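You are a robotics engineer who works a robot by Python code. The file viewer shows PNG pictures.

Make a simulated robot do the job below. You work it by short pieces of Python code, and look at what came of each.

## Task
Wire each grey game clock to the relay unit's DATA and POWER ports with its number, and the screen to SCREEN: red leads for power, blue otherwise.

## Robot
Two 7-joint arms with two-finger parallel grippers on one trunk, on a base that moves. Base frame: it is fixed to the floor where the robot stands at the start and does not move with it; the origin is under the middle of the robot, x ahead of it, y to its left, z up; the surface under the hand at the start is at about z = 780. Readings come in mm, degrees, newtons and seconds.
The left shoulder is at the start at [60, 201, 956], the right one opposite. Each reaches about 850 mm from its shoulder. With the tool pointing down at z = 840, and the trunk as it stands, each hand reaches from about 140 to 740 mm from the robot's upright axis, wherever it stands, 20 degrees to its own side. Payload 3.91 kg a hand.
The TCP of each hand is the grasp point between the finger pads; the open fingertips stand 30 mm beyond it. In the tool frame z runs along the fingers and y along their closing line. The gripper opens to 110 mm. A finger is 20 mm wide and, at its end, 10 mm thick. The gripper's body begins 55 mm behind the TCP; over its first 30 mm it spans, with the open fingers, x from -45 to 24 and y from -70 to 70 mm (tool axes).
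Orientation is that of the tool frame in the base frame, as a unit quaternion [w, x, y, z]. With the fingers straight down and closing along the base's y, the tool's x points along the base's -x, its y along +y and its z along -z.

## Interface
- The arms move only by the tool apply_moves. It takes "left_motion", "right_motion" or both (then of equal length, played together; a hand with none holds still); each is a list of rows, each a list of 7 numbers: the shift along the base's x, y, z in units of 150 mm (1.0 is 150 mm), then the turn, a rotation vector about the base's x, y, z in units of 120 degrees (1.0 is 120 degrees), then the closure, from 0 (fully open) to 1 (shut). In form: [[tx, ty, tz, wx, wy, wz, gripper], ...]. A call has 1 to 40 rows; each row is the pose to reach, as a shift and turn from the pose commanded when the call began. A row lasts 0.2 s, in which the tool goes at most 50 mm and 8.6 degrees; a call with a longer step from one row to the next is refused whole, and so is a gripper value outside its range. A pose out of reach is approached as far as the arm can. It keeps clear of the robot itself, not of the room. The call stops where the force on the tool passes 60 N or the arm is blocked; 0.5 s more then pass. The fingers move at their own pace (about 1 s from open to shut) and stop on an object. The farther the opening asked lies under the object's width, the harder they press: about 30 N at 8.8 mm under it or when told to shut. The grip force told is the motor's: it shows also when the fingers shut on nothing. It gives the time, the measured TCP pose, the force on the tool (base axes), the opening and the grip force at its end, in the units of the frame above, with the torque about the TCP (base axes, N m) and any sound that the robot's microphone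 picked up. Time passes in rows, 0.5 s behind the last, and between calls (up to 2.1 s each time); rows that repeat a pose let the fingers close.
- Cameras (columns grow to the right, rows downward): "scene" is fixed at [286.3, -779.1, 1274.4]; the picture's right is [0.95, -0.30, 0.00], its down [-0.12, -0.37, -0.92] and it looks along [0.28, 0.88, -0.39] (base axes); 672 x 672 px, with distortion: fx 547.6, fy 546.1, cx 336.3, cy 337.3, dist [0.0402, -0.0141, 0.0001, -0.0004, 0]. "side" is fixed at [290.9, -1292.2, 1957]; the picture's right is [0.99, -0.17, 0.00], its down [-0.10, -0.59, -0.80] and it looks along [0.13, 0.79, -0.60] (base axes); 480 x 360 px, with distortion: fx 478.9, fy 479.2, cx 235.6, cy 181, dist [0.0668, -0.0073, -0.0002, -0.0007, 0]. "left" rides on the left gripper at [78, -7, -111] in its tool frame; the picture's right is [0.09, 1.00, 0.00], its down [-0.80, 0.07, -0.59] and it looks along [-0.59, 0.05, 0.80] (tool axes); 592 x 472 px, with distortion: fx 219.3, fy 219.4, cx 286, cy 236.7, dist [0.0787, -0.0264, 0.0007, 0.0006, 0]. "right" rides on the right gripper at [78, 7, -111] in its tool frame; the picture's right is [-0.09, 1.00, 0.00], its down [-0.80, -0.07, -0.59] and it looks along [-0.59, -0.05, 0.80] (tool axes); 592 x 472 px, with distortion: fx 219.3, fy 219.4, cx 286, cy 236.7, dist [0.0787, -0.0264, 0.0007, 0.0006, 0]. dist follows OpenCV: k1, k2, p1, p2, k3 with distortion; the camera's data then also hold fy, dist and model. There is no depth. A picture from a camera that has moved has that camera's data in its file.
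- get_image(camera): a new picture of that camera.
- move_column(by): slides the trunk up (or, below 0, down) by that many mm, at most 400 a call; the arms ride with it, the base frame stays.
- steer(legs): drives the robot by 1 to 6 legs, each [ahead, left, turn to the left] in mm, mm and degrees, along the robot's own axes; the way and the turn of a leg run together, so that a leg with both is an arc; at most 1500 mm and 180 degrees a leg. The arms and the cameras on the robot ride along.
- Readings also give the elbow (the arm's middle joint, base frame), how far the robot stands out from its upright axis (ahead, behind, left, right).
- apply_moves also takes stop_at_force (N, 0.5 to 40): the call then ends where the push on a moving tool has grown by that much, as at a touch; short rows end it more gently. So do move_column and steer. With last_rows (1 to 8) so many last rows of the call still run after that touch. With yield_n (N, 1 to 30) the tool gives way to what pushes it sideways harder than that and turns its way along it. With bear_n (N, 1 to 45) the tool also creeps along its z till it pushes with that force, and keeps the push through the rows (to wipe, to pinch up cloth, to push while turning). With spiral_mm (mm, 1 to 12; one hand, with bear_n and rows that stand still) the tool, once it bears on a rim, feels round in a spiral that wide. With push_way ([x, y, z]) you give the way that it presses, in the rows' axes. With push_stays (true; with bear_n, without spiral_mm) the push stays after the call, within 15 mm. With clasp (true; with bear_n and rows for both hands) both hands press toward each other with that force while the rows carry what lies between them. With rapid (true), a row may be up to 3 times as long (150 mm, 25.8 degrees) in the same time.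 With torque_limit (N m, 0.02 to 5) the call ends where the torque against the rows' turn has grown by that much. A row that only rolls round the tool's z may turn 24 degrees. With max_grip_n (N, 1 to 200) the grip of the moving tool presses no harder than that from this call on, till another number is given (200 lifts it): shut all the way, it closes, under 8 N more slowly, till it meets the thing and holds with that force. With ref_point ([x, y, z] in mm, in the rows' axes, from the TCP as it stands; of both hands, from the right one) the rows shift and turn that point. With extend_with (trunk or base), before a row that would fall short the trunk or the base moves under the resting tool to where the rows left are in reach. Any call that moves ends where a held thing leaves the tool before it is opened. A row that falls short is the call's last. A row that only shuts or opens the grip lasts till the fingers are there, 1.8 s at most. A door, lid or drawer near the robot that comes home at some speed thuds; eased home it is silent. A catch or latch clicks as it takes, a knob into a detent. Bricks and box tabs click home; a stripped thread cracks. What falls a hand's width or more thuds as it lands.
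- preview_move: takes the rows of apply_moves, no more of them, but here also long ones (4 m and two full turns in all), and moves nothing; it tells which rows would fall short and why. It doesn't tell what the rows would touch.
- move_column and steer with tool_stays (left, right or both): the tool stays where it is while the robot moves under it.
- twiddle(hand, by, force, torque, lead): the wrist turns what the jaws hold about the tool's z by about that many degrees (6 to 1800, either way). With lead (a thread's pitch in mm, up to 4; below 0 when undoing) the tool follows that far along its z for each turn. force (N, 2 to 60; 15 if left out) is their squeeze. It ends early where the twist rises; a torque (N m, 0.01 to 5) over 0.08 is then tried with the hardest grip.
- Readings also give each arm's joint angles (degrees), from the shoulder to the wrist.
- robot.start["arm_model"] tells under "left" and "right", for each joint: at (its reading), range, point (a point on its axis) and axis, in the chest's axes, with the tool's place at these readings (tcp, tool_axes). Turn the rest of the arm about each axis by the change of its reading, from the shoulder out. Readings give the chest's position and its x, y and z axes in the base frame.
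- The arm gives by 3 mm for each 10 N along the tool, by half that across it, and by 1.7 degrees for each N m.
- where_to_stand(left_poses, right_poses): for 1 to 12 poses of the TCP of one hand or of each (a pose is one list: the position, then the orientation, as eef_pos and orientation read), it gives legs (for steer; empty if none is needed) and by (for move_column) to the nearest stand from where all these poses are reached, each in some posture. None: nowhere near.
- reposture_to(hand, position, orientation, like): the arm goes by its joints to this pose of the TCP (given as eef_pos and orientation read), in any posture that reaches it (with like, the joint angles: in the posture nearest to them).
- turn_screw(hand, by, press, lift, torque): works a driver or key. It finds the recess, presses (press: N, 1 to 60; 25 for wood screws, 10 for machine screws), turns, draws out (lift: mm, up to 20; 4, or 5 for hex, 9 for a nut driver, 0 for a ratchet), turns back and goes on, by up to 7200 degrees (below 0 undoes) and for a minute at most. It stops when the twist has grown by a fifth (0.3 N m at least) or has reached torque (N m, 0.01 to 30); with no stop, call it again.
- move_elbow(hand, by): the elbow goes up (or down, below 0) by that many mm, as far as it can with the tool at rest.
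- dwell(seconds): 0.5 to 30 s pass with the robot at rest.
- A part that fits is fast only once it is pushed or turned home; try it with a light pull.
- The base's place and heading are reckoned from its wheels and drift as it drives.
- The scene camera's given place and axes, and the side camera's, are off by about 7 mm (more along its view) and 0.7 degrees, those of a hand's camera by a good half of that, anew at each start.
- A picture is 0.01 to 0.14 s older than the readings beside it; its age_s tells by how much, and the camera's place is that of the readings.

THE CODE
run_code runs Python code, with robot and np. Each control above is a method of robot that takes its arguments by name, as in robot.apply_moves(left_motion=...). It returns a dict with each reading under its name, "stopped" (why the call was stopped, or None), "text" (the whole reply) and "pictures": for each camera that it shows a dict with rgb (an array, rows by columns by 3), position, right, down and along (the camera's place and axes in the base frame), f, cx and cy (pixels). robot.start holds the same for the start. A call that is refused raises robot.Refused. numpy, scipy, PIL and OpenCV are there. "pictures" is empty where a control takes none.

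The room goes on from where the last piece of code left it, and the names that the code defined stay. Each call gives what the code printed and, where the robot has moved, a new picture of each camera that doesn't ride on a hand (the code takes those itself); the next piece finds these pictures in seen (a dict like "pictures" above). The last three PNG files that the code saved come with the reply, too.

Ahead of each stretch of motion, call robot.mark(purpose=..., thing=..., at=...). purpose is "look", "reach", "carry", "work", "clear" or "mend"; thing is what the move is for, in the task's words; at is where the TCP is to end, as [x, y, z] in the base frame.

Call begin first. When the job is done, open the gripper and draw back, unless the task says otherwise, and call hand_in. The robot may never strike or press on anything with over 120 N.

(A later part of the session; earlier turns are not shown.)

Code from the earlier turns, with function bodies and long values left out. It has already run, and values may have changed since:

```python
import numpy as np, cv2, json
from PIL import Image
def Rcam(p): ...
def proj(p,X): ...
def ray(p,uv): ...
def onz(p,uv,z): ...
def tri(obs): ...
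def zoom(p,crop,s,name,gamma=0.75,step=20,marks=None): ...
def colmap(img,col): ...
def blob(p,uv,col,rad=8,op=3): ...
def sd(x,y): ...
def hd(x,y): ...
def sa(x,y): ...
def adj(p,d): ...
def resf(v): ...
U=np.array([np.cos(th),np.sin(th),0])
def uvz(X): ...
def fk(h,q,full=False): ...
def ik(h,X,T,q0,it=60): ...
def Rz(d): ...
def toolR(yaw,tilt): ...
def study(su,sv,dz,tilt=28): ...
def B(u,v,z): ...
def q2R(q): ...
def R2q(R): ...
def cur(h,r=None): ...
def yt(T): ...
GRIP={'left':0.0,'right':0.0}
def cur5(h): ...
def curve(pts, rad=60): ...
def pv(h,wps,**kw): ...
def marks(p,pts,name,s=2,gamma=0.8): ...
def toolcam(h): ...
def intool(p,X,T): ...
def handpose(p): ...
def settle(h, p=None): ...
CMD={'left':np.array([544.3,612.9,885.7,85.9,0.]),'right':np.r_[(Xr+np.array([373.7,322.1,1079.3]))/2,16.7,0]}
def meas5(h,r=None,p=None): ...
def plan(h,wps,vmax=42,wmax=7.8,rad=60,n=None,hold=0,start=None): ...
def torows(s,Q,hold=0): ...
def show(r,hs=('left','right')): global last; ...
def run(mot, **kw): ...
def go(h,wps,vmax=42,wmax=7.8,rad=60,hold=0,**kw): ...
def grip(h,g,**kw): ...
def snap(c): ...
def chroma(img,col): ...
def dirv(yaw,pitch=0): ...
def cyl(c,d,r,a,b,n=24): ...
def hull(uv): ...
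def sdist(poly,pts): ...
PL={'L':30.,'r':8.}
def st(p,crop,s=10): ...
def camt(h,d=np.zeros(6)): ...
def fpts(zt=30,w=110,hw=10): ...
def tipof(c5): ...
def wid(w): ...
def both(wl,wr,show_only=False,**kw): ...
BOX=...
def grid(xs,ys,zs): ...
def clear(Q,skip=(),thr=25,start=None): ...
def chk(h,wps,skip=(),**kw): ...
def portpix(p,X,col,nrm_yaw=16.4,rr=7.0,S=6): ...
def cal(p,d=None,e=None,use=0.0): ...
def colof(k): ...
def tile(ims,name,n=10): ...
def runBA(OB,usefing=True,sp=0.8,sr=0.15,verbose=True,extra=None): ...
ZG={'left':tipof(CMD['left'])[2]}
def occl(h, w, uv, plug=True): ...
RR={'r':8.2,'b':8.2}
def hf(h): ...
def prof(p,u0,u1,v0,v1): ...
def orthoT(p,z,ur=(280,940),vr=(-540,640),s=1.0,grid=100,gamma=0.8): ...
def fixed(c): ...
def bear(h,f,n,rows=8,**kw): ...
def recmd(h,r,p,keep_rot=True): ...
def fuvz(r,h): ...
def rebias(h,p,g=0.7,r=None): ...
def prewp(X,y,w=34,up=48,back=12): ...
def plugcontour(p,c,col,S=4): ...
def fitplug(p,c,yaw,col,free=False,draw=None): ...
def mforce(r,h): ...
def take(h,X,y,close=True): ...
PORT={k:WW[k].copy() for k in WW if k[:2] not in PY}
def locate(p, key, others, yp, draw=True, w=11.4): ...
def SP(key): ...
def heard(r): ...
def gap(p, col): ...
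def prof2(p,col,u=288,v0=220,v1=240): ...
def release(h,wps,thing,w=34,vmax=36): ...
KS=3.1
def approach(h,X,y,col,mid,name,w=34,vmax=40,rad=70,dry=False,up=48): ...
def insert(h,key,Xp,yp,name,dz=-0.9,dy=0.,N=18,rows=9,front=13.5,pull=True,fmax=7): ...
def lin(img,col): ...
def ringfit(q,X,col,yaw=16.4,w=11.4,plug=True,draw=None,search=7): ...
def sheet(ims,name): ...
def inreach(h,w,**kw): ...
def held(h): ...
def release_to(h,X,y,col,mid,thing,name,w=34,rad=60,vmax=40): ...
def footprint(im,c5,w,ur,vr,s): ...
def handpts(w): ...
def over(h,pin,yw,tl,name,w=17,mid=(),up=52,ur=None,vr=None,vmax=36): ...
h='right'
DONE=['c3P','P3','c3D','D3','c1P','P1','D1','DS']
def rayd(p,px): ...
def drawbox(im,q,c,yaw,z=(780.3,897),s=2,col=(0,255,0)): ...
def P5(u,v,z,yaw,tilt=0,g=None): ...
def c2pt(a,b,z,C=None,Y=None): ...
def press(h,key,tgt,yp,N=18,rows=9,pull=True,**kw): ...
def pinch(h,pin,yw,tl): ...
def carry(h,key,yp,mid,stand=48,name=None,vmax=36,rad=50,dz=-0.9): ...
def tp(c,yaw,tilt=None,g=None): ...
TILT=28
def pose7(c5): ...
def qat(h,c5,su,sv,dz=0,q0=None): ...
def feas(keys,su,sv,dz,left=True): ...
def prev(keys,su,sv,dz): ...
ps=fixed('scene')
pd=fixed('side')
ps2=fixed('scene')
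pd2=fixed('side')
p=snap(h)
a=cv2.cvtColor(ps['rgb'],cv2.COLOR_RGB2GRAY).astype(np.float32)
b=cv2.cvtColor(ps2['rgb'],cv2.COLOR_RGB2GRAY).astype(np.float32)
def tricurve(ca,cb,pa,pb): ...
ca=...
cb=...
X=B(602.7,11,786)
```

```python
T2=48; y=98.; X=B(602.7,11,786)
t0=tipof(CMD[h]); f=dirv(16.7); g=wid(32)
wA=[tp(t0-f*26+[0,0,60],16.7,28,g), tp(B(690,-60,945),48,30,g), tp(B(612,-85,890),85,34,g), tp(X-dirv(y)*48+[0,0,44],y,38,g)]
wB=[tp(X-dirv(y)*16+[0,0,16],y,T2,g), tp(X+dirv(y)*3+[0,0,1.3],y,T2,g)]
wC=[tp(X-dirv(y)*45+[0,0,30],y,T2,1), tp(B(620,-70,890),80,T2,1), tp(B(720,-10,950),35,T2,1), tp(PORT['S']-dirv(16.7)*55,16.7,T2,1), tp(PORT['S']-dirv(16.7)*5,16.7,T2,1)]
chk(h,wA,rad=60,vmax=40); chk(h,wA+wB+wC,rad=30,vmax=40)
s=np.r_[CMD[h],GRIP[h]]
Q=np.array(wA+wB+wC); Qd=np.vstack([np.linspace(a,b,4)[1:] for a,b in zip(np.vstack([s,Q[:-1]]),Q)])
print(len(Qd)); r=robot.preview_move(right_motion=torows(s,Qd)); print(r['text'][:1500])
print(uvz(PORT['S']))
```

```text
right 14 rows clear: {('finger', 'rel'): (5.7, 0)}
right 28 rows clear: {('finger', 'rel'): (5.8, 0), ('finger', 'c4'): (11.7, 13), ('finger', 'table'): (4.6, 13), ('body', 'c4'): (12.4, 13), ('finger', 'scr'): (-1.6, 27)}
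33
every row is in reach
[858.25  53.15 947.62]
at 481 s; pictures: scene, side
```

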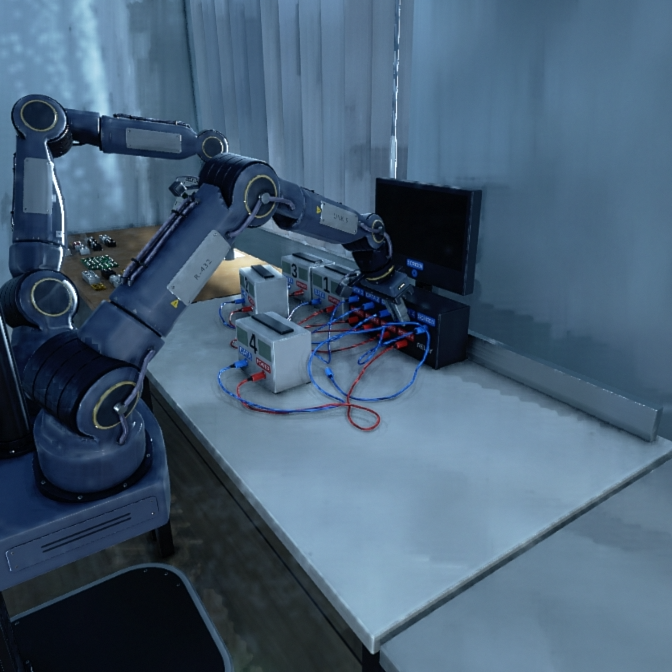

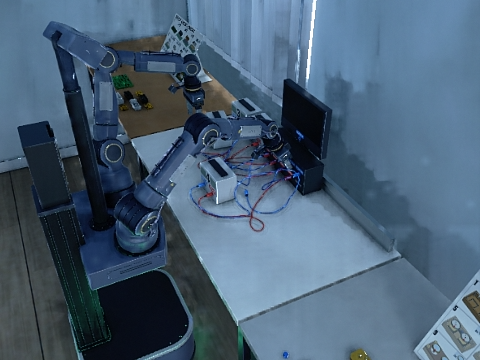

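```python
robot.mark(purpose='clear',thing="clock 4's blue lead in DATA 4",at=[float(v) for v in wA[0][:3]])
r=grip(h,g); p=snap(h); rebias(h,p,0.7); t0=tipof(CMD[h])
wA[0]=tp(t0-f*26+[0,0,60],16.7,28,g)
robot.mark(purpose='reach',thing="free end of the screen's blue lead",at=wB[1][:3])
r=go(h,wA,rad=55,vmax=38,hold=1)
p=snap(h); D=[]
o=fitplug(cal(p,use=1),X,87,'b',draw=D); print('  plug',uvz(o[0]),np.round(o[1:],2),'shift',((o[0]-X)@Rz(y)).round(1))
sheet(D+[cv2.resize(zoom(p,(146,0,446,300),1,None,step=0),(300,300))],'a.png')
zoom(p,(0,0,592,472),2,'b.png')
```

```text
t 482.6 stop None | right uvz [771.    2.5 888.5] yaw 16.8 tilt 28.4 dev [ 2.2 -2.  -1.1  0.1  0.4] F [0.4, 1.2, -0.5] T [-0.01, 0.06, 0.0] w 31.7 g 0.0 q [-24  56 -16  61 -17  43  22]
 pic 164 right dev [ 1.9 -1.  -0.9  0.2  0.2]
t 485.8 stop None | right uvz [592.5 -55.  854.3] yaw 98.2 tilt 38.3 dev [-0.4 -0.4  0.7  0.2  0.3] F [-0.2, 0.2, 0.0] T [-0.01, -0.01, 0.0] w 31.8 g 0.0 q [ 23  38  26  94   4  46 -87]
 pic 165 right dev [ 0.3 -0.8  1.1  0.1  0.2]
  plug [602.34   9.65 786.  ] [84.79  0.35  0.19] shift [-1.4  0.2  0. ]
at 486 s; pictures: scene, side, a.png, b.png
```

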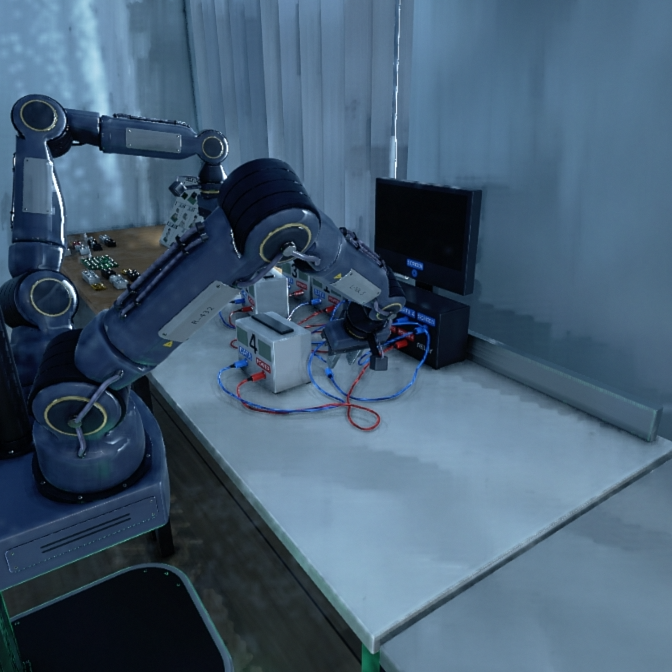

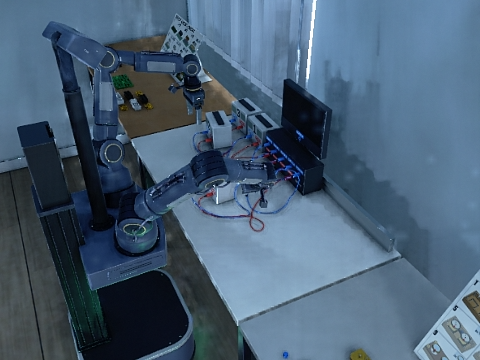

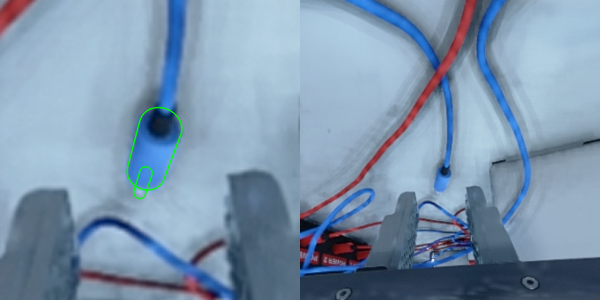

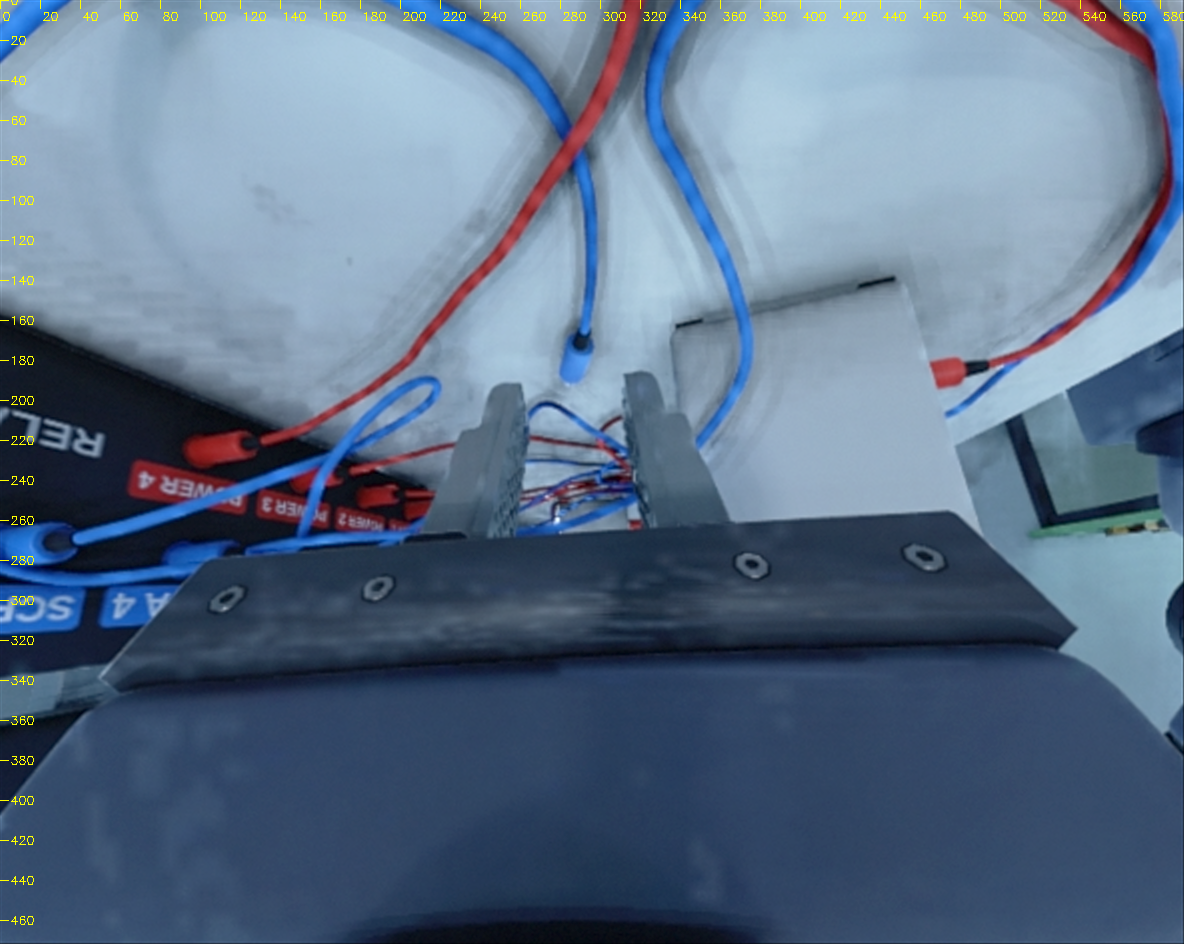

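```python
q=cal(p,use=1); print(uvz(onz(q,(338,163),782)),uvz(onz(q,(447,138),782)))
X=o[0]; y=96.5
gz=ZG[h]+10*(np.sin(np.radians(T2))-np.sin(np.radians(28)))
G=X+dirv(y)*3; G[2]=gz-0.7; print(gz)
w=[tp(G-dirv(y)*14+[0,0,16],y,T2),tp(G,y,T2)]
oo=chk(h,w,vmax=16,rad=12)
assert oo[('body','c4')][0]>2
r=go(h,w,vmax=16,rad=12,hold=3); fz=mforce(r,h); print('F',fz)
for i in range(3):
    if fz[2]>0.9 or np.linalg.norm(fz[:2])>3: break
    G[2]-=1.2; r=go(h,[tp(G,y,T2)],hold=2); fz=mforce(r,h); print('F',fz)
p=snap(h); sheet([st(p,(225,150,355,270),6)],'a.png'); zoom(p,(0,0,592,472),2,'b.png')
```

```text
[556.46   3.98 782.  ] [477.83  -2.37 782.  ]
787.249232626915
right 6 rows clear: {('finger', 'c4'): (10.5, 5), ('finger', 'table'): (-1.4, 5), ('body', 'c4'): (4.9, 5)}
t 487.7 stop None | right uvz [597.7  -8.7 807.9] yaw 96.7 tilt 48.0 dev [-1.5  0.2  1.3  0.2 -0. ] F [0.9, -0.3, 0.0] T [-0.04, 0.02, 0.01] w 31.8 g 0.0 q [ 27  49  31  96   9  35 -94]
F [ 0.11  0.23 -0.03]
t 488.4 stop None | right uvz [597.6 -10.9 808.4] yaw 96.7 tilt 47.9 dev [-0.9 -1.9  3.   0.2 -0.1] F [-1.4, 0.0, 0.8] T [0.03, -0.03, 0.0] w 31.4 g 0.0 q [ 27  49  31  96   9  35 -94]
F [-0.48 -0.92  0.98]
 pic 166 right dev [ 0.2 -1.   1.4 -0.   0.1]
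at 488 s; pictures: scene, side, a.png, b.png
```

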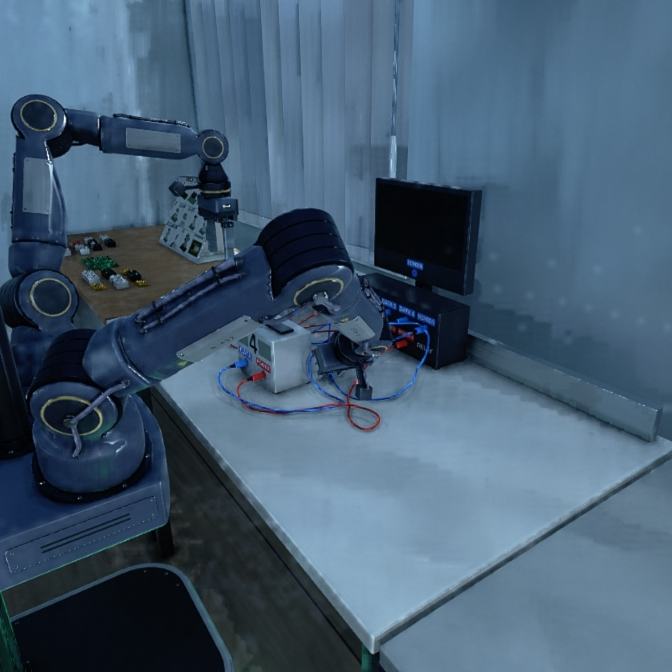

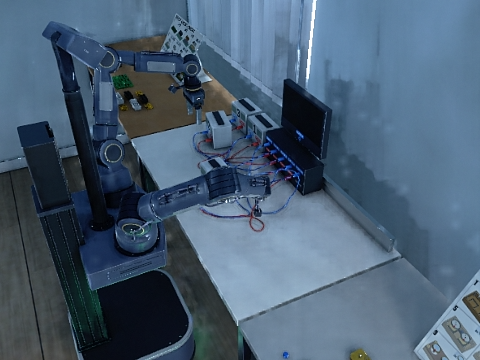

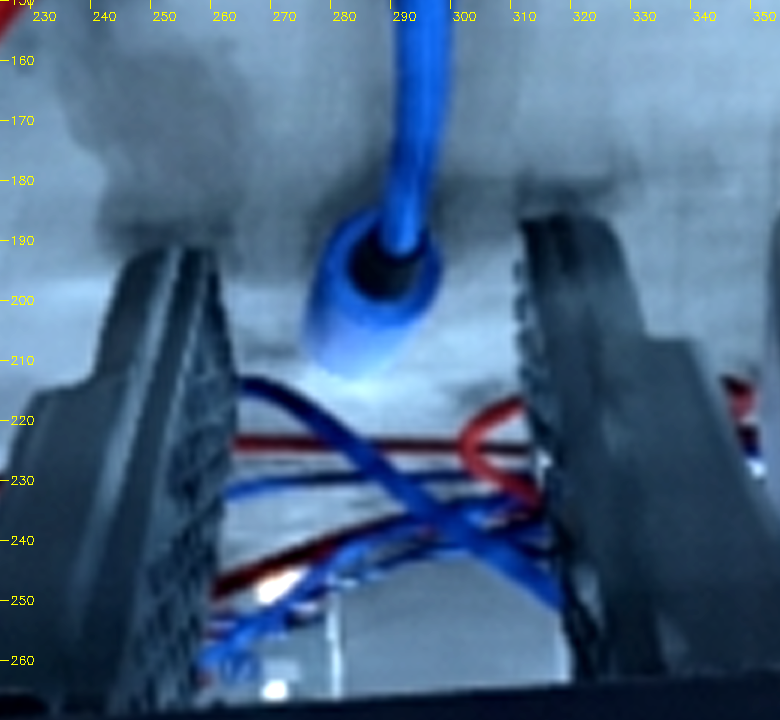

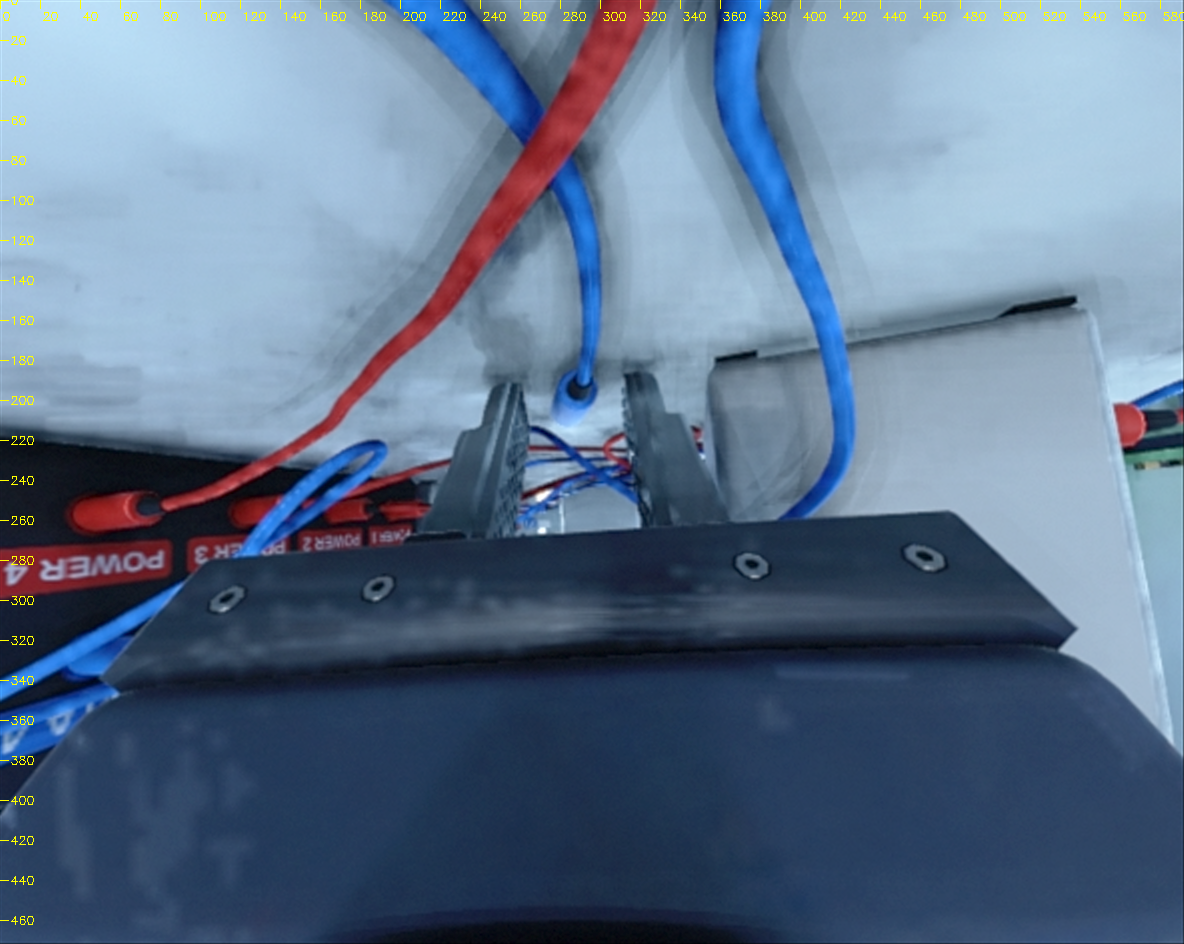

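```python
c=CMD[h].copy(); Q=np.array([np.r_[c,1.0]]); r=run({h:(torows(np.r_[CMD[h],0],Q)*2,Q)})
p=snap(h); print(held(h),uvz(tipof(CMD[h])))
q=cal(p,use=1); t0=tipof(CMD[h]); 
im=st(p,(255,165,320,235),10)
for off,zz,colr in [(-3,-1.5,(0,255,0))]:
    C=t0+dirv(y)*off+[0,0,zz]
    for a in [cyl(C,dirv(y),PL['r'],-13,13),cyl(C,dirv(y),PL['r'],-13,-12.9)]:
        cv2.polylines(im,[((hull(proj(q,a))-[255,165])*10*16).astype(np.int32)],True,colr,1,cv2.LINE_AA,4)
sheet([im,st(p,(255,165,320,235),10)],'a.png'); print(PL)
```

```text
t 489.4 stop None | right uvz [597.7 -10.8 808.1] yaw 96.7 tilt 48.6 dev [-0.9 -1.8  2.7  0.2  0.6] F [0.6, 0.2, 2.0] T [0.05, -0.05, -0.07] w 11.5 g 29.6 q [ 28  49  32  96   9  35 -95]
 pic 167 right dev [-0.2 -1.4  1.8  0.1  0.5]
True [602.85  12.61 785.35]
{'L': 26.0, 'r': 6.05}
at 489 s; pictures: scene, side, a.png
```

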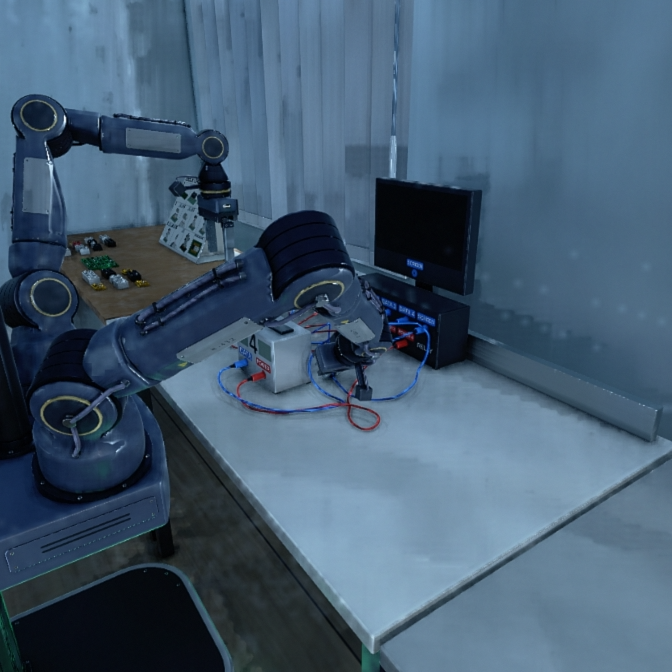

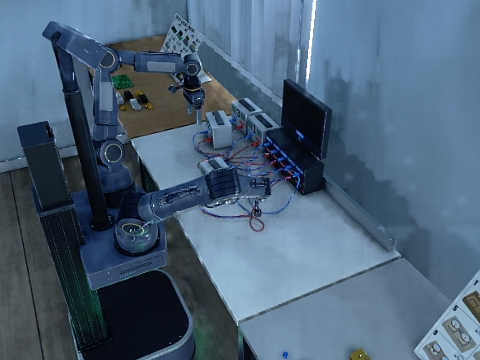

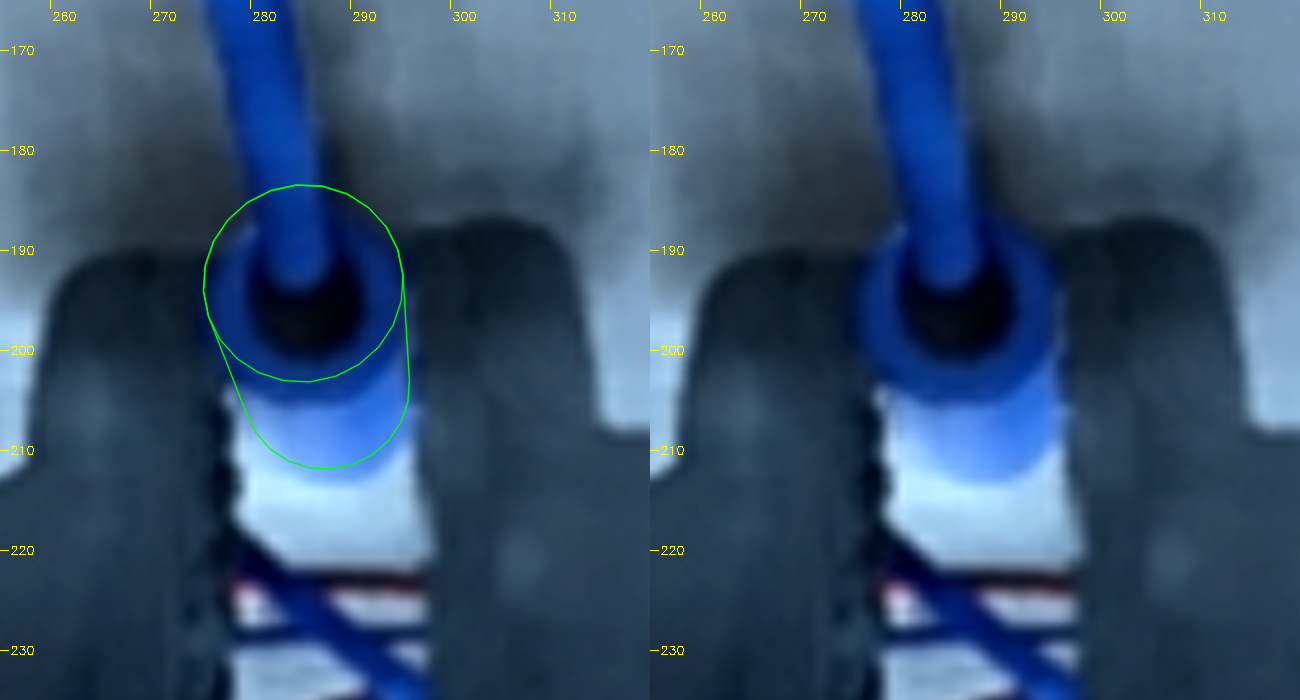

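```python
yp=16.6; t0=tipof(CMD[h])
robot.mark(purpose='carry',thing="blue lead to the screen's port",at=tp(PORT['S']-dirv(yp)*10,yp,T2)[:3])
w1=[tp(t0-dirv(y)*8+[0,0,14],y,T2),tp(t0-dirv(y)*42+[0,0,40],y,T2)]
w2=[tp(B(622,-62,895),78,T2), tp(B(715,-5,948),35,T2), tp(PORT['S']-dirv(yp)*52+[0,0,-4],yp,T2)]
chk(h,w1+w2,rad=40,vmax=28); assert inreach(h,w1+w2,rad=40,vmax=28)
r=go(h,w1,vmax=16,rad=15)
if held(h) and not last['stopped']:
    r=go(h,w2,vmax=28,rad=50,hold=1); p=snap(h)
    zoom(p,(0,0,592,472),2,'b.png'); sheet([st(p,(255,165,320,255),8)],'c.png')
    if held(h) and not last['stopped']:
        Xp,ypp=locate(p,'S',[],yp)
```

```text
right 16 rows clear: {('finger', 'table'): (1.5, 0), ('body', 'c4'): (7.5, 0), ('finger', 'rel'): (24.2, 15)}
t 491.7 stop None | right uvz [591.6 -52.4 845.4] yaw 96.6 tilt 48.6 dev [ 0.3 -1.6 -0.   0.1  0.6] F [-0.4, 0.9, -1.0] T [0.02, 0.01, 0.0] w 11.5 g 30.2 q [ 32  42  34  96  10  42 -96]
t 495.6 stop None | right uvz [782.9  53.3 964.1] yaw 17.0 tilt 47.9 dev [-1.1  0.1  0.4  0.4 -0.1] F [1.0, 0.6, -0.8] T [-0.01, -0.01, 0.02] w 11.5 g 30.3 q [-47  59 -49  67  11  25  14]
 pic 168 right dev [-2.   0.8  0.3  0.2 -0.1]
   S [291.65 218.36] 1.0 18 0.03
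  port [847.14  54.66 947.62] yaw 16.6 +- [11.1   3.06  2.    3.  ] res [0. 0. 0. 0.] rel to tip [40.89  1.55  4.  ]
at 496 s; pictures: scene, side, b.png, c.png, a.png
```

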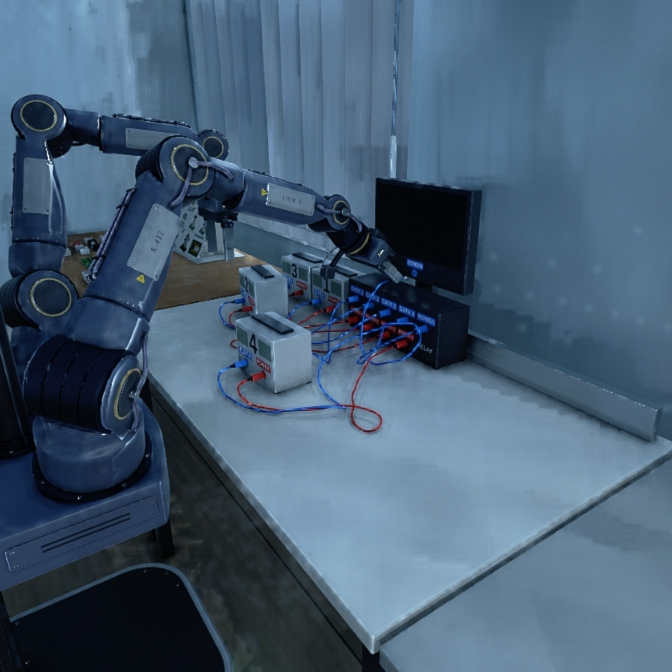

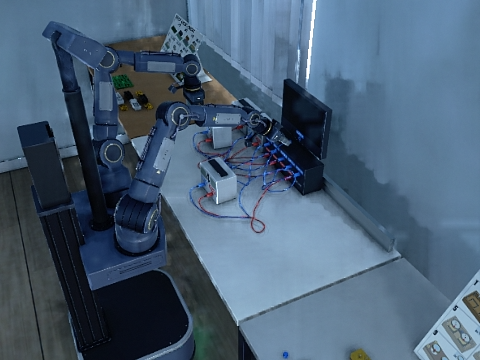

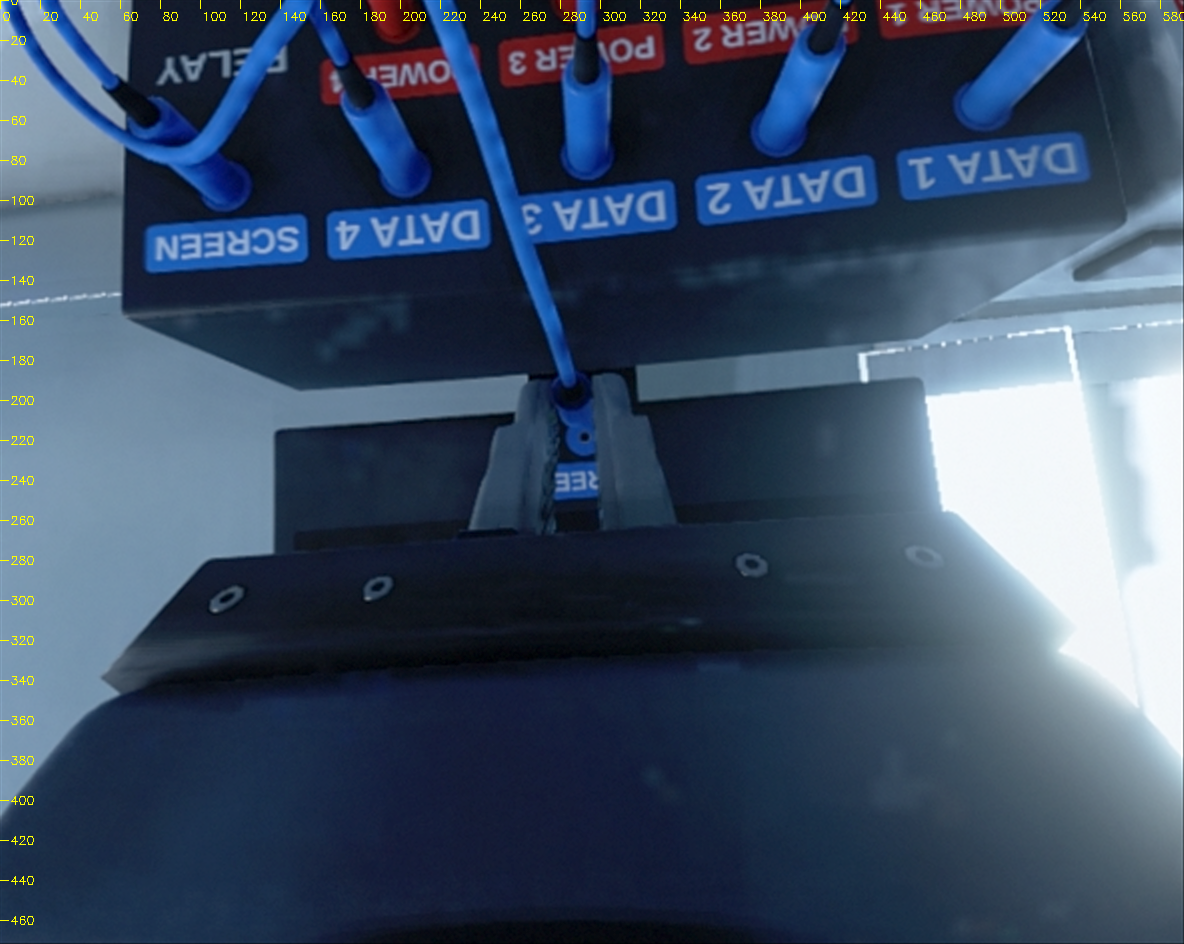

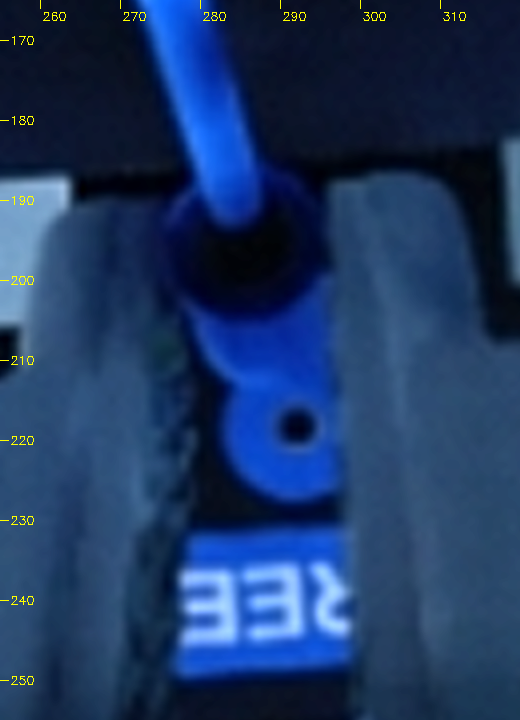

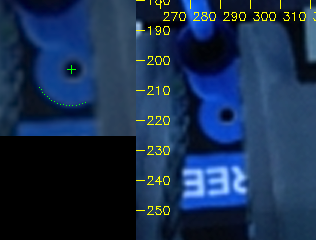

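```python
ps3=fixed('scene'); q=cal(p,use=1.0); t0=tipof(CMD[h]); f=dirv(yp)
mk=[proj(ps3,PORT['S']),proj(ps3,Xp),proj(ps3,t0+f*10),proj(ps3,t0+f*24),proj(ps3,t0-f*16)]
zoom(ps3,(380,250,430,295),18,'a.png',step=5,marks=mk,gamma=0.6); print(np.round(mk,1))
for k in ['D1','D2','D3','D4','DS']: print(k,proj(q,PORT[k]).round(1))
a=ringfit(ps3,PORT['S'],'b',yaw=yp); print(a)
d=ray(q,(292.1,218.3)); o_=q['position']
for uu in (846,850,854,858,862):
    Xs=o_+d*(uu-o_@U)/(d@U); print(uvz(Xs),proj(ps3,Xs).round(2),(Xs-t0)@Rz(yp), 'ring px',RR['b']*219.3/((Xs-o_)@q['along']))
zoom(p,(60,20,560,130),2.4,'b.png',marks=[proj(q,PORT[k]) for k in ['D1','D2','D3','D4','DS']])
```

```text
[[413.4 272.3]
 [409.2 272.9]
 [398.8 277. ]
 [403.7 276. ]
 [389.6 279. ]]
D1 [501.1  46.2]
D2 [394.5  59.8]
D3 [295.1  72.7]
D4 [201.1  82.6]
DS [108.9  90.6]
(array([414.29, 272.99]), np.float64(1.0108515483957345), 60, 0.03609292094588428)
[846.    55.07 947.79] [408.67 272.85] [39.75  1.96  4.18] ring px 9.582764054460139
[850.    55.   947.08] [410.05 272.88] [43.75  1.88  3.47] ring px 9.380455614665294
[854.    54.94 946.37] [411.42 272.92] [47.75  1.8   2.76] ring px 9.18651271428495
[858.    54.87 945.66] [412.79 272.95] [51.75  1.72  2.05] ring px 9.000426986038986
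[862.    54.8  944.96] [414.16 272.98] [55.75  1.64  1.34] ring px 8.821730435611567
at 496 s; pictures: a.png, b.png
```

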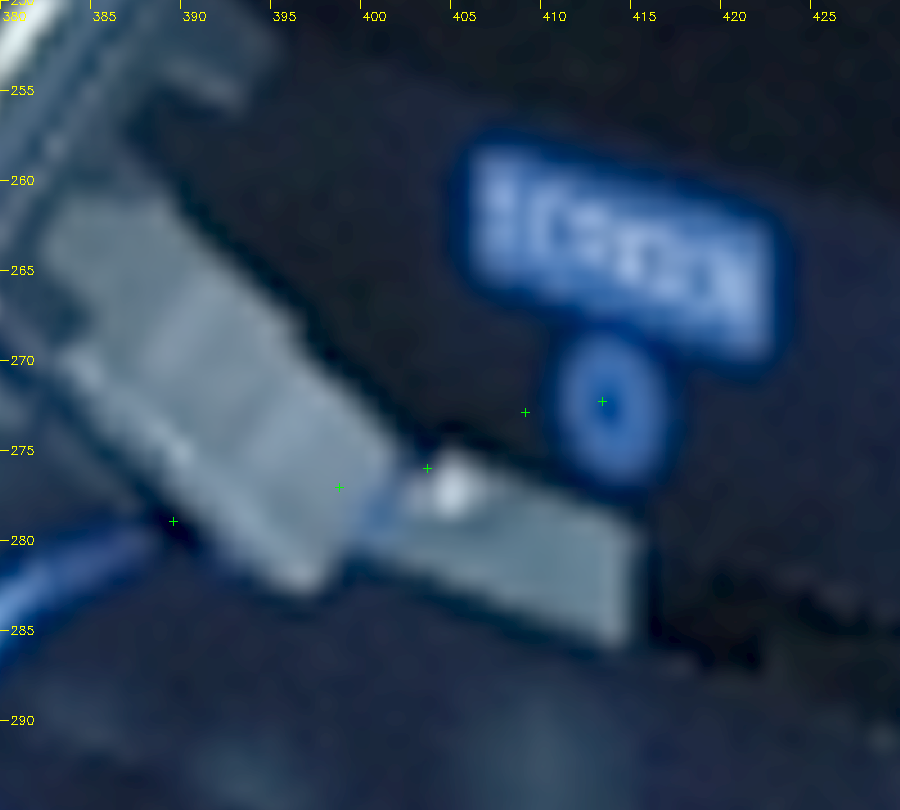

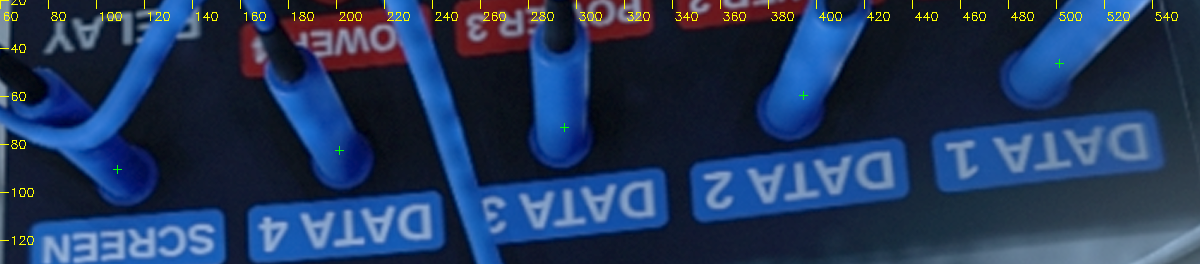

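```python
zoom(ps,(360,165,520,385),5,'a.png',step=20,gamma=0.5)
zoom(pd,(270,70,370,205),8,'b.png',step=10,gamma=0.5)
zoom(p,(110,140,520,280),3,'c.png',step=20,gamma=0.45)
cn=t0+toolR(yp,T2)@np.array([10,0,0.]); 
for s_ in (-15.7,-5.7,5.7,15.7): print(s_,proj(ps3,cn+dirv(yp+90)*s_).round(1))
```

```text
-15.7 [397.5 283.2]
-5.7 [394.5 282.2]
5.7 [391.2 280.9]
15.7 [388.3 279.9]
at 496 s; pictures: a.png, b.png, c.png
```

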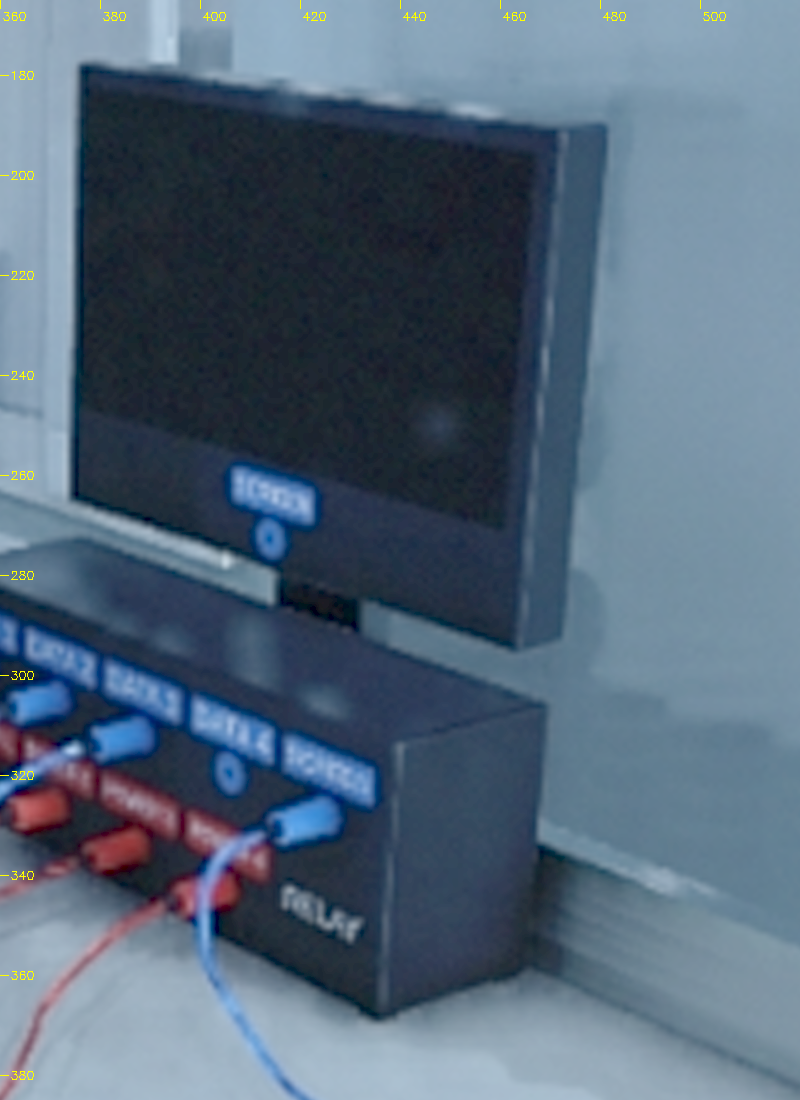

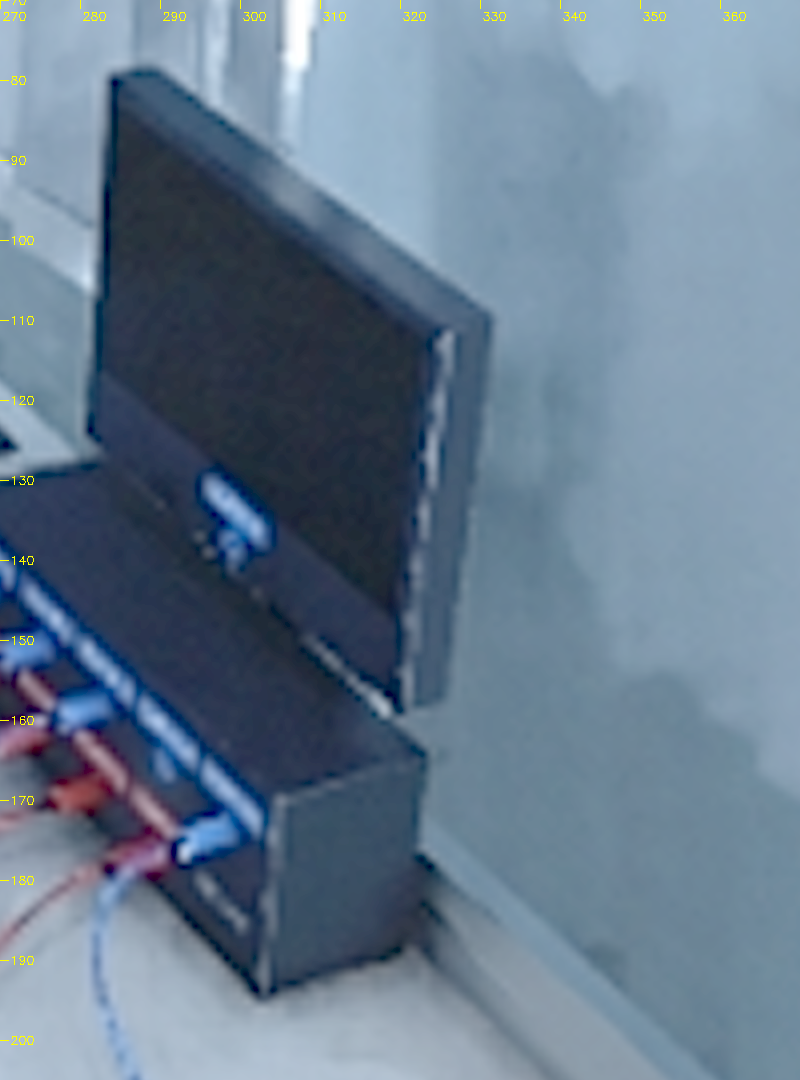

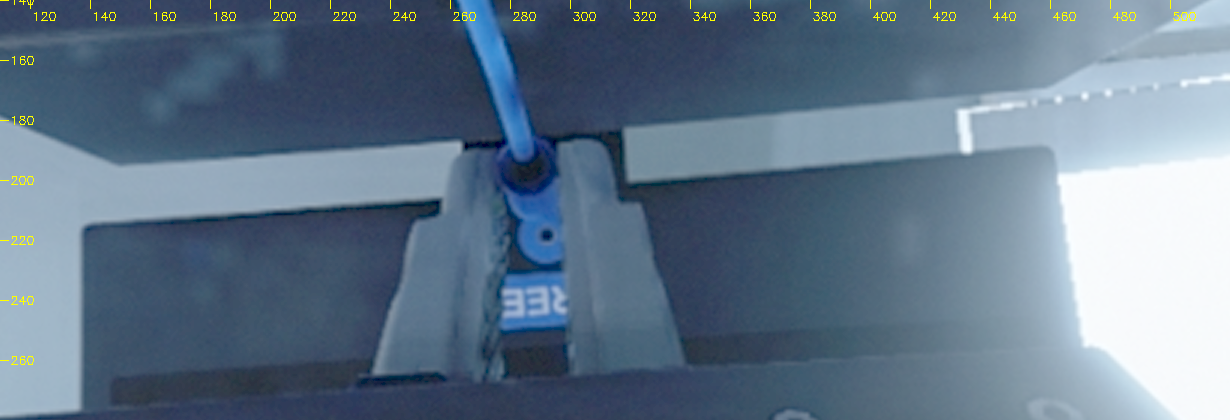

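```python
Xs=o_+d*(861-o_@U)/(d@U); tgt=Xs+dirv(yp+90)*0.2+[0,0,0.1]; print(uvz(tgt),KS)
robot.mark(purpose='work',thing="blue lead into the screen's port",at=tp(tgt-f*10,yp,T2)[:3])
s=np.r_[CMD[h],GRIP[h]]; d0=-(tipof(s)-tgt)@f; d1=10+14+4; d2=17
ds=list(np.linspace(d0,d1,5)[1:])+list(np.linspace(d1,d2,5)[1:]); e0=tipof(s)-(tgt-f*d0)
Q=np.array([tp(tgt-f*dd+e0*np.clip((dd-d1-4)/(d0-d1-4),0,1),yp,T2,1.0) for dd in ds])
r=run({h:(torows(s,Q,3),Q)}); print('lead-in force',(mforce(r,h)@Rz(yp)).round(1),heard(r))
p=snap(h); ps4=fixed('scene')
sheet([st(p,(255,165,320,255),8),zoom(ps4,(385,250,430,295),16,None,step=5,gamma=0.6)],'a.png')
def shift(a,b,box):
    x0,y0,x1,y1=box; A=[cv2.cvtColor(i['rgb'],cv2.COLOR_RGB2GRAY).astype(np.float32)[y0:y1,x0:x1].copy() for i in (a,b)]
    return np.round(cv2.phaseCorrelate(A[0],A[1],cv2.createHanningWindow((x1-x0,y1-y0),cv2.CV_32F))[0],2)
print('screen top corner shift px',shift(ps3,ps4,(456,166,504,214)))
```

```text
[861.    55.02 945.23] 3.1
t 497.9 stop None | right uvz [818.   54.8 967.3] yaw 17.0 tilt 48.2 dev [-3.5 -1.2  2.   0.4  0.2] F [-5.1, -1.8, 3.1] T [0.02, -0.05, 0.04] w 11.5 g 29.3 q [-41  63 -47  55  11  30  14]
lead-in force [-5.2  0.4  3.1] []
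 pic 169 right dev [-4.  -0.9  2.6  0.3  0.1]
screen top corner shift px [ 0.09 -0.09]
at 498 s; pictures: scene, side, a.png
```

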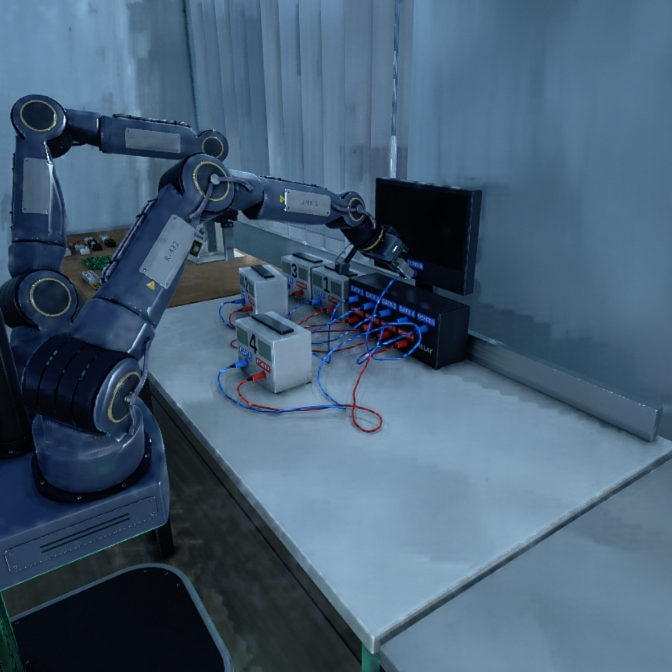

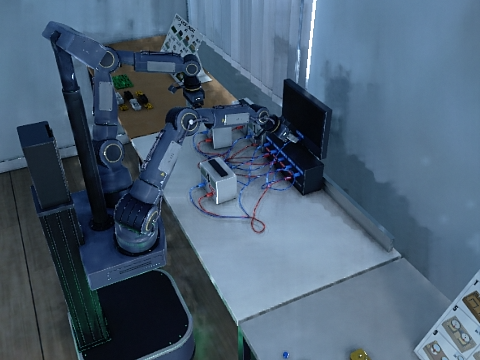

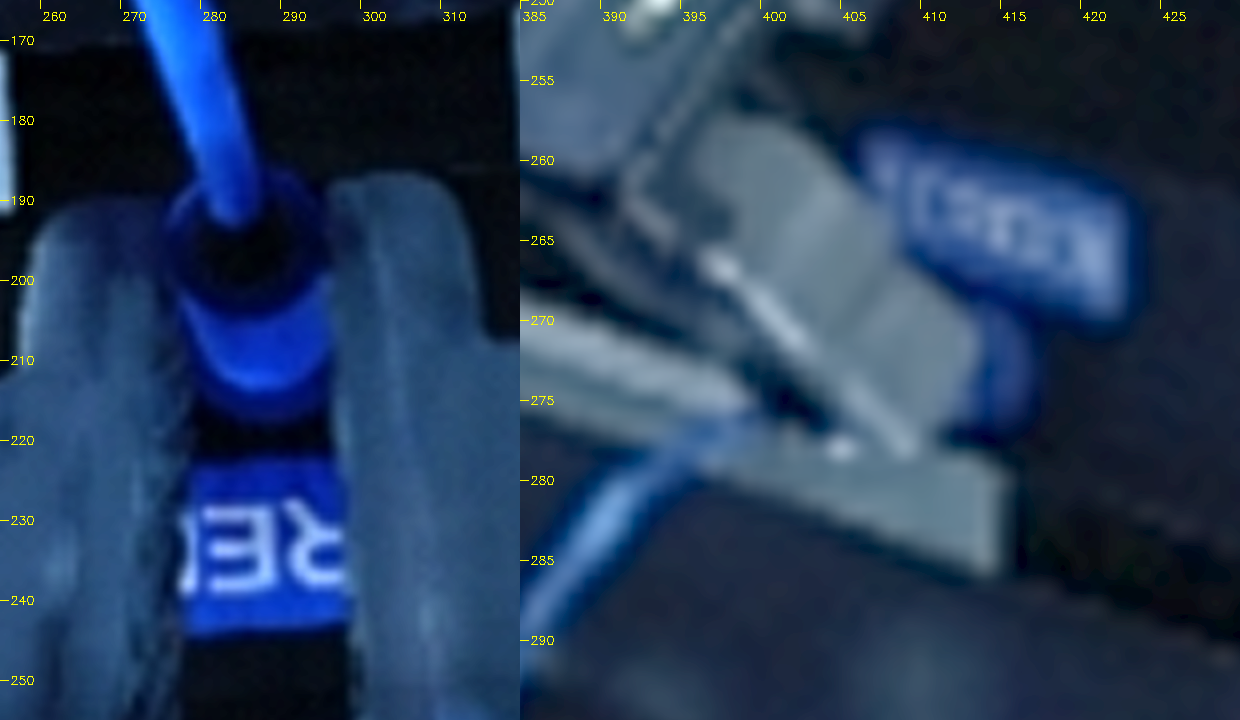

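```python
s=np.r_[CMD[h],GRIP[h]]; t1=tipof(s)
Q=np.array([tp(t1+f*dd+[0,0,0.4],yp,T2,1.0) for dd in np.linspace(0,11,8)[1:]])
r=run({h:(torows(s,Q,2),Q)},stop_at_force=9); print((np.array(r[h+'_wrist_force'])@Rz(yp)).round(1),heard(r),r['stopped'])
p=snap(h); ps5=fixed('scene')
sheet([st(p,(255,165,320,255),8),zoom(ps5,(385,250,430,295),16,None,step=5,gamma=0.6)],'a.png')
print('screen top corner shift px',shift(ps3,ps5,(456,166,504,214)), uvz(tipof(meas5(h,r))), uvz(tipof(CMD[h])))
```

```text
t 499.9 stop stopped in row 7 (right hand): the force on the tool changed by as much as was asked; the commanded pose now lies on the row's line, as far along as the tool got | right uvz [823.9  55.2 967.2] yaw 17.0 tilt 47.9 dev [-8.5 -2.2  1.5  0.4 -0.1] F [-3.2, -1.2, 2.9] T [-0.02, -0.03, -0.07] w 11.5 g 30.6 q [-40  64 -47  53  11  32  14]
  # heard: snap
  # stopped in row 7 (right hand): the force on the tool changed by as much as was asked; the commanded pose now lies on the row's line, as far along as the tool got
  CMD reset for right
[-3.4 -0.2  2.9] ['heard: snap'] stopped in row 7 (right hand): the force on the tool changed by as much as was asked; the commanded pose now lies on the row's line, as far along as the tool got
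 pic 170 right dev [ 0.6  1.6 -0.1 -0.2 -0.2]
screen top corner shift px [0.25 0.05] [846.16  55.47 947.07] [846.16  55.47 947.07]
at 500 s; pictures: scene, side, a.png
```

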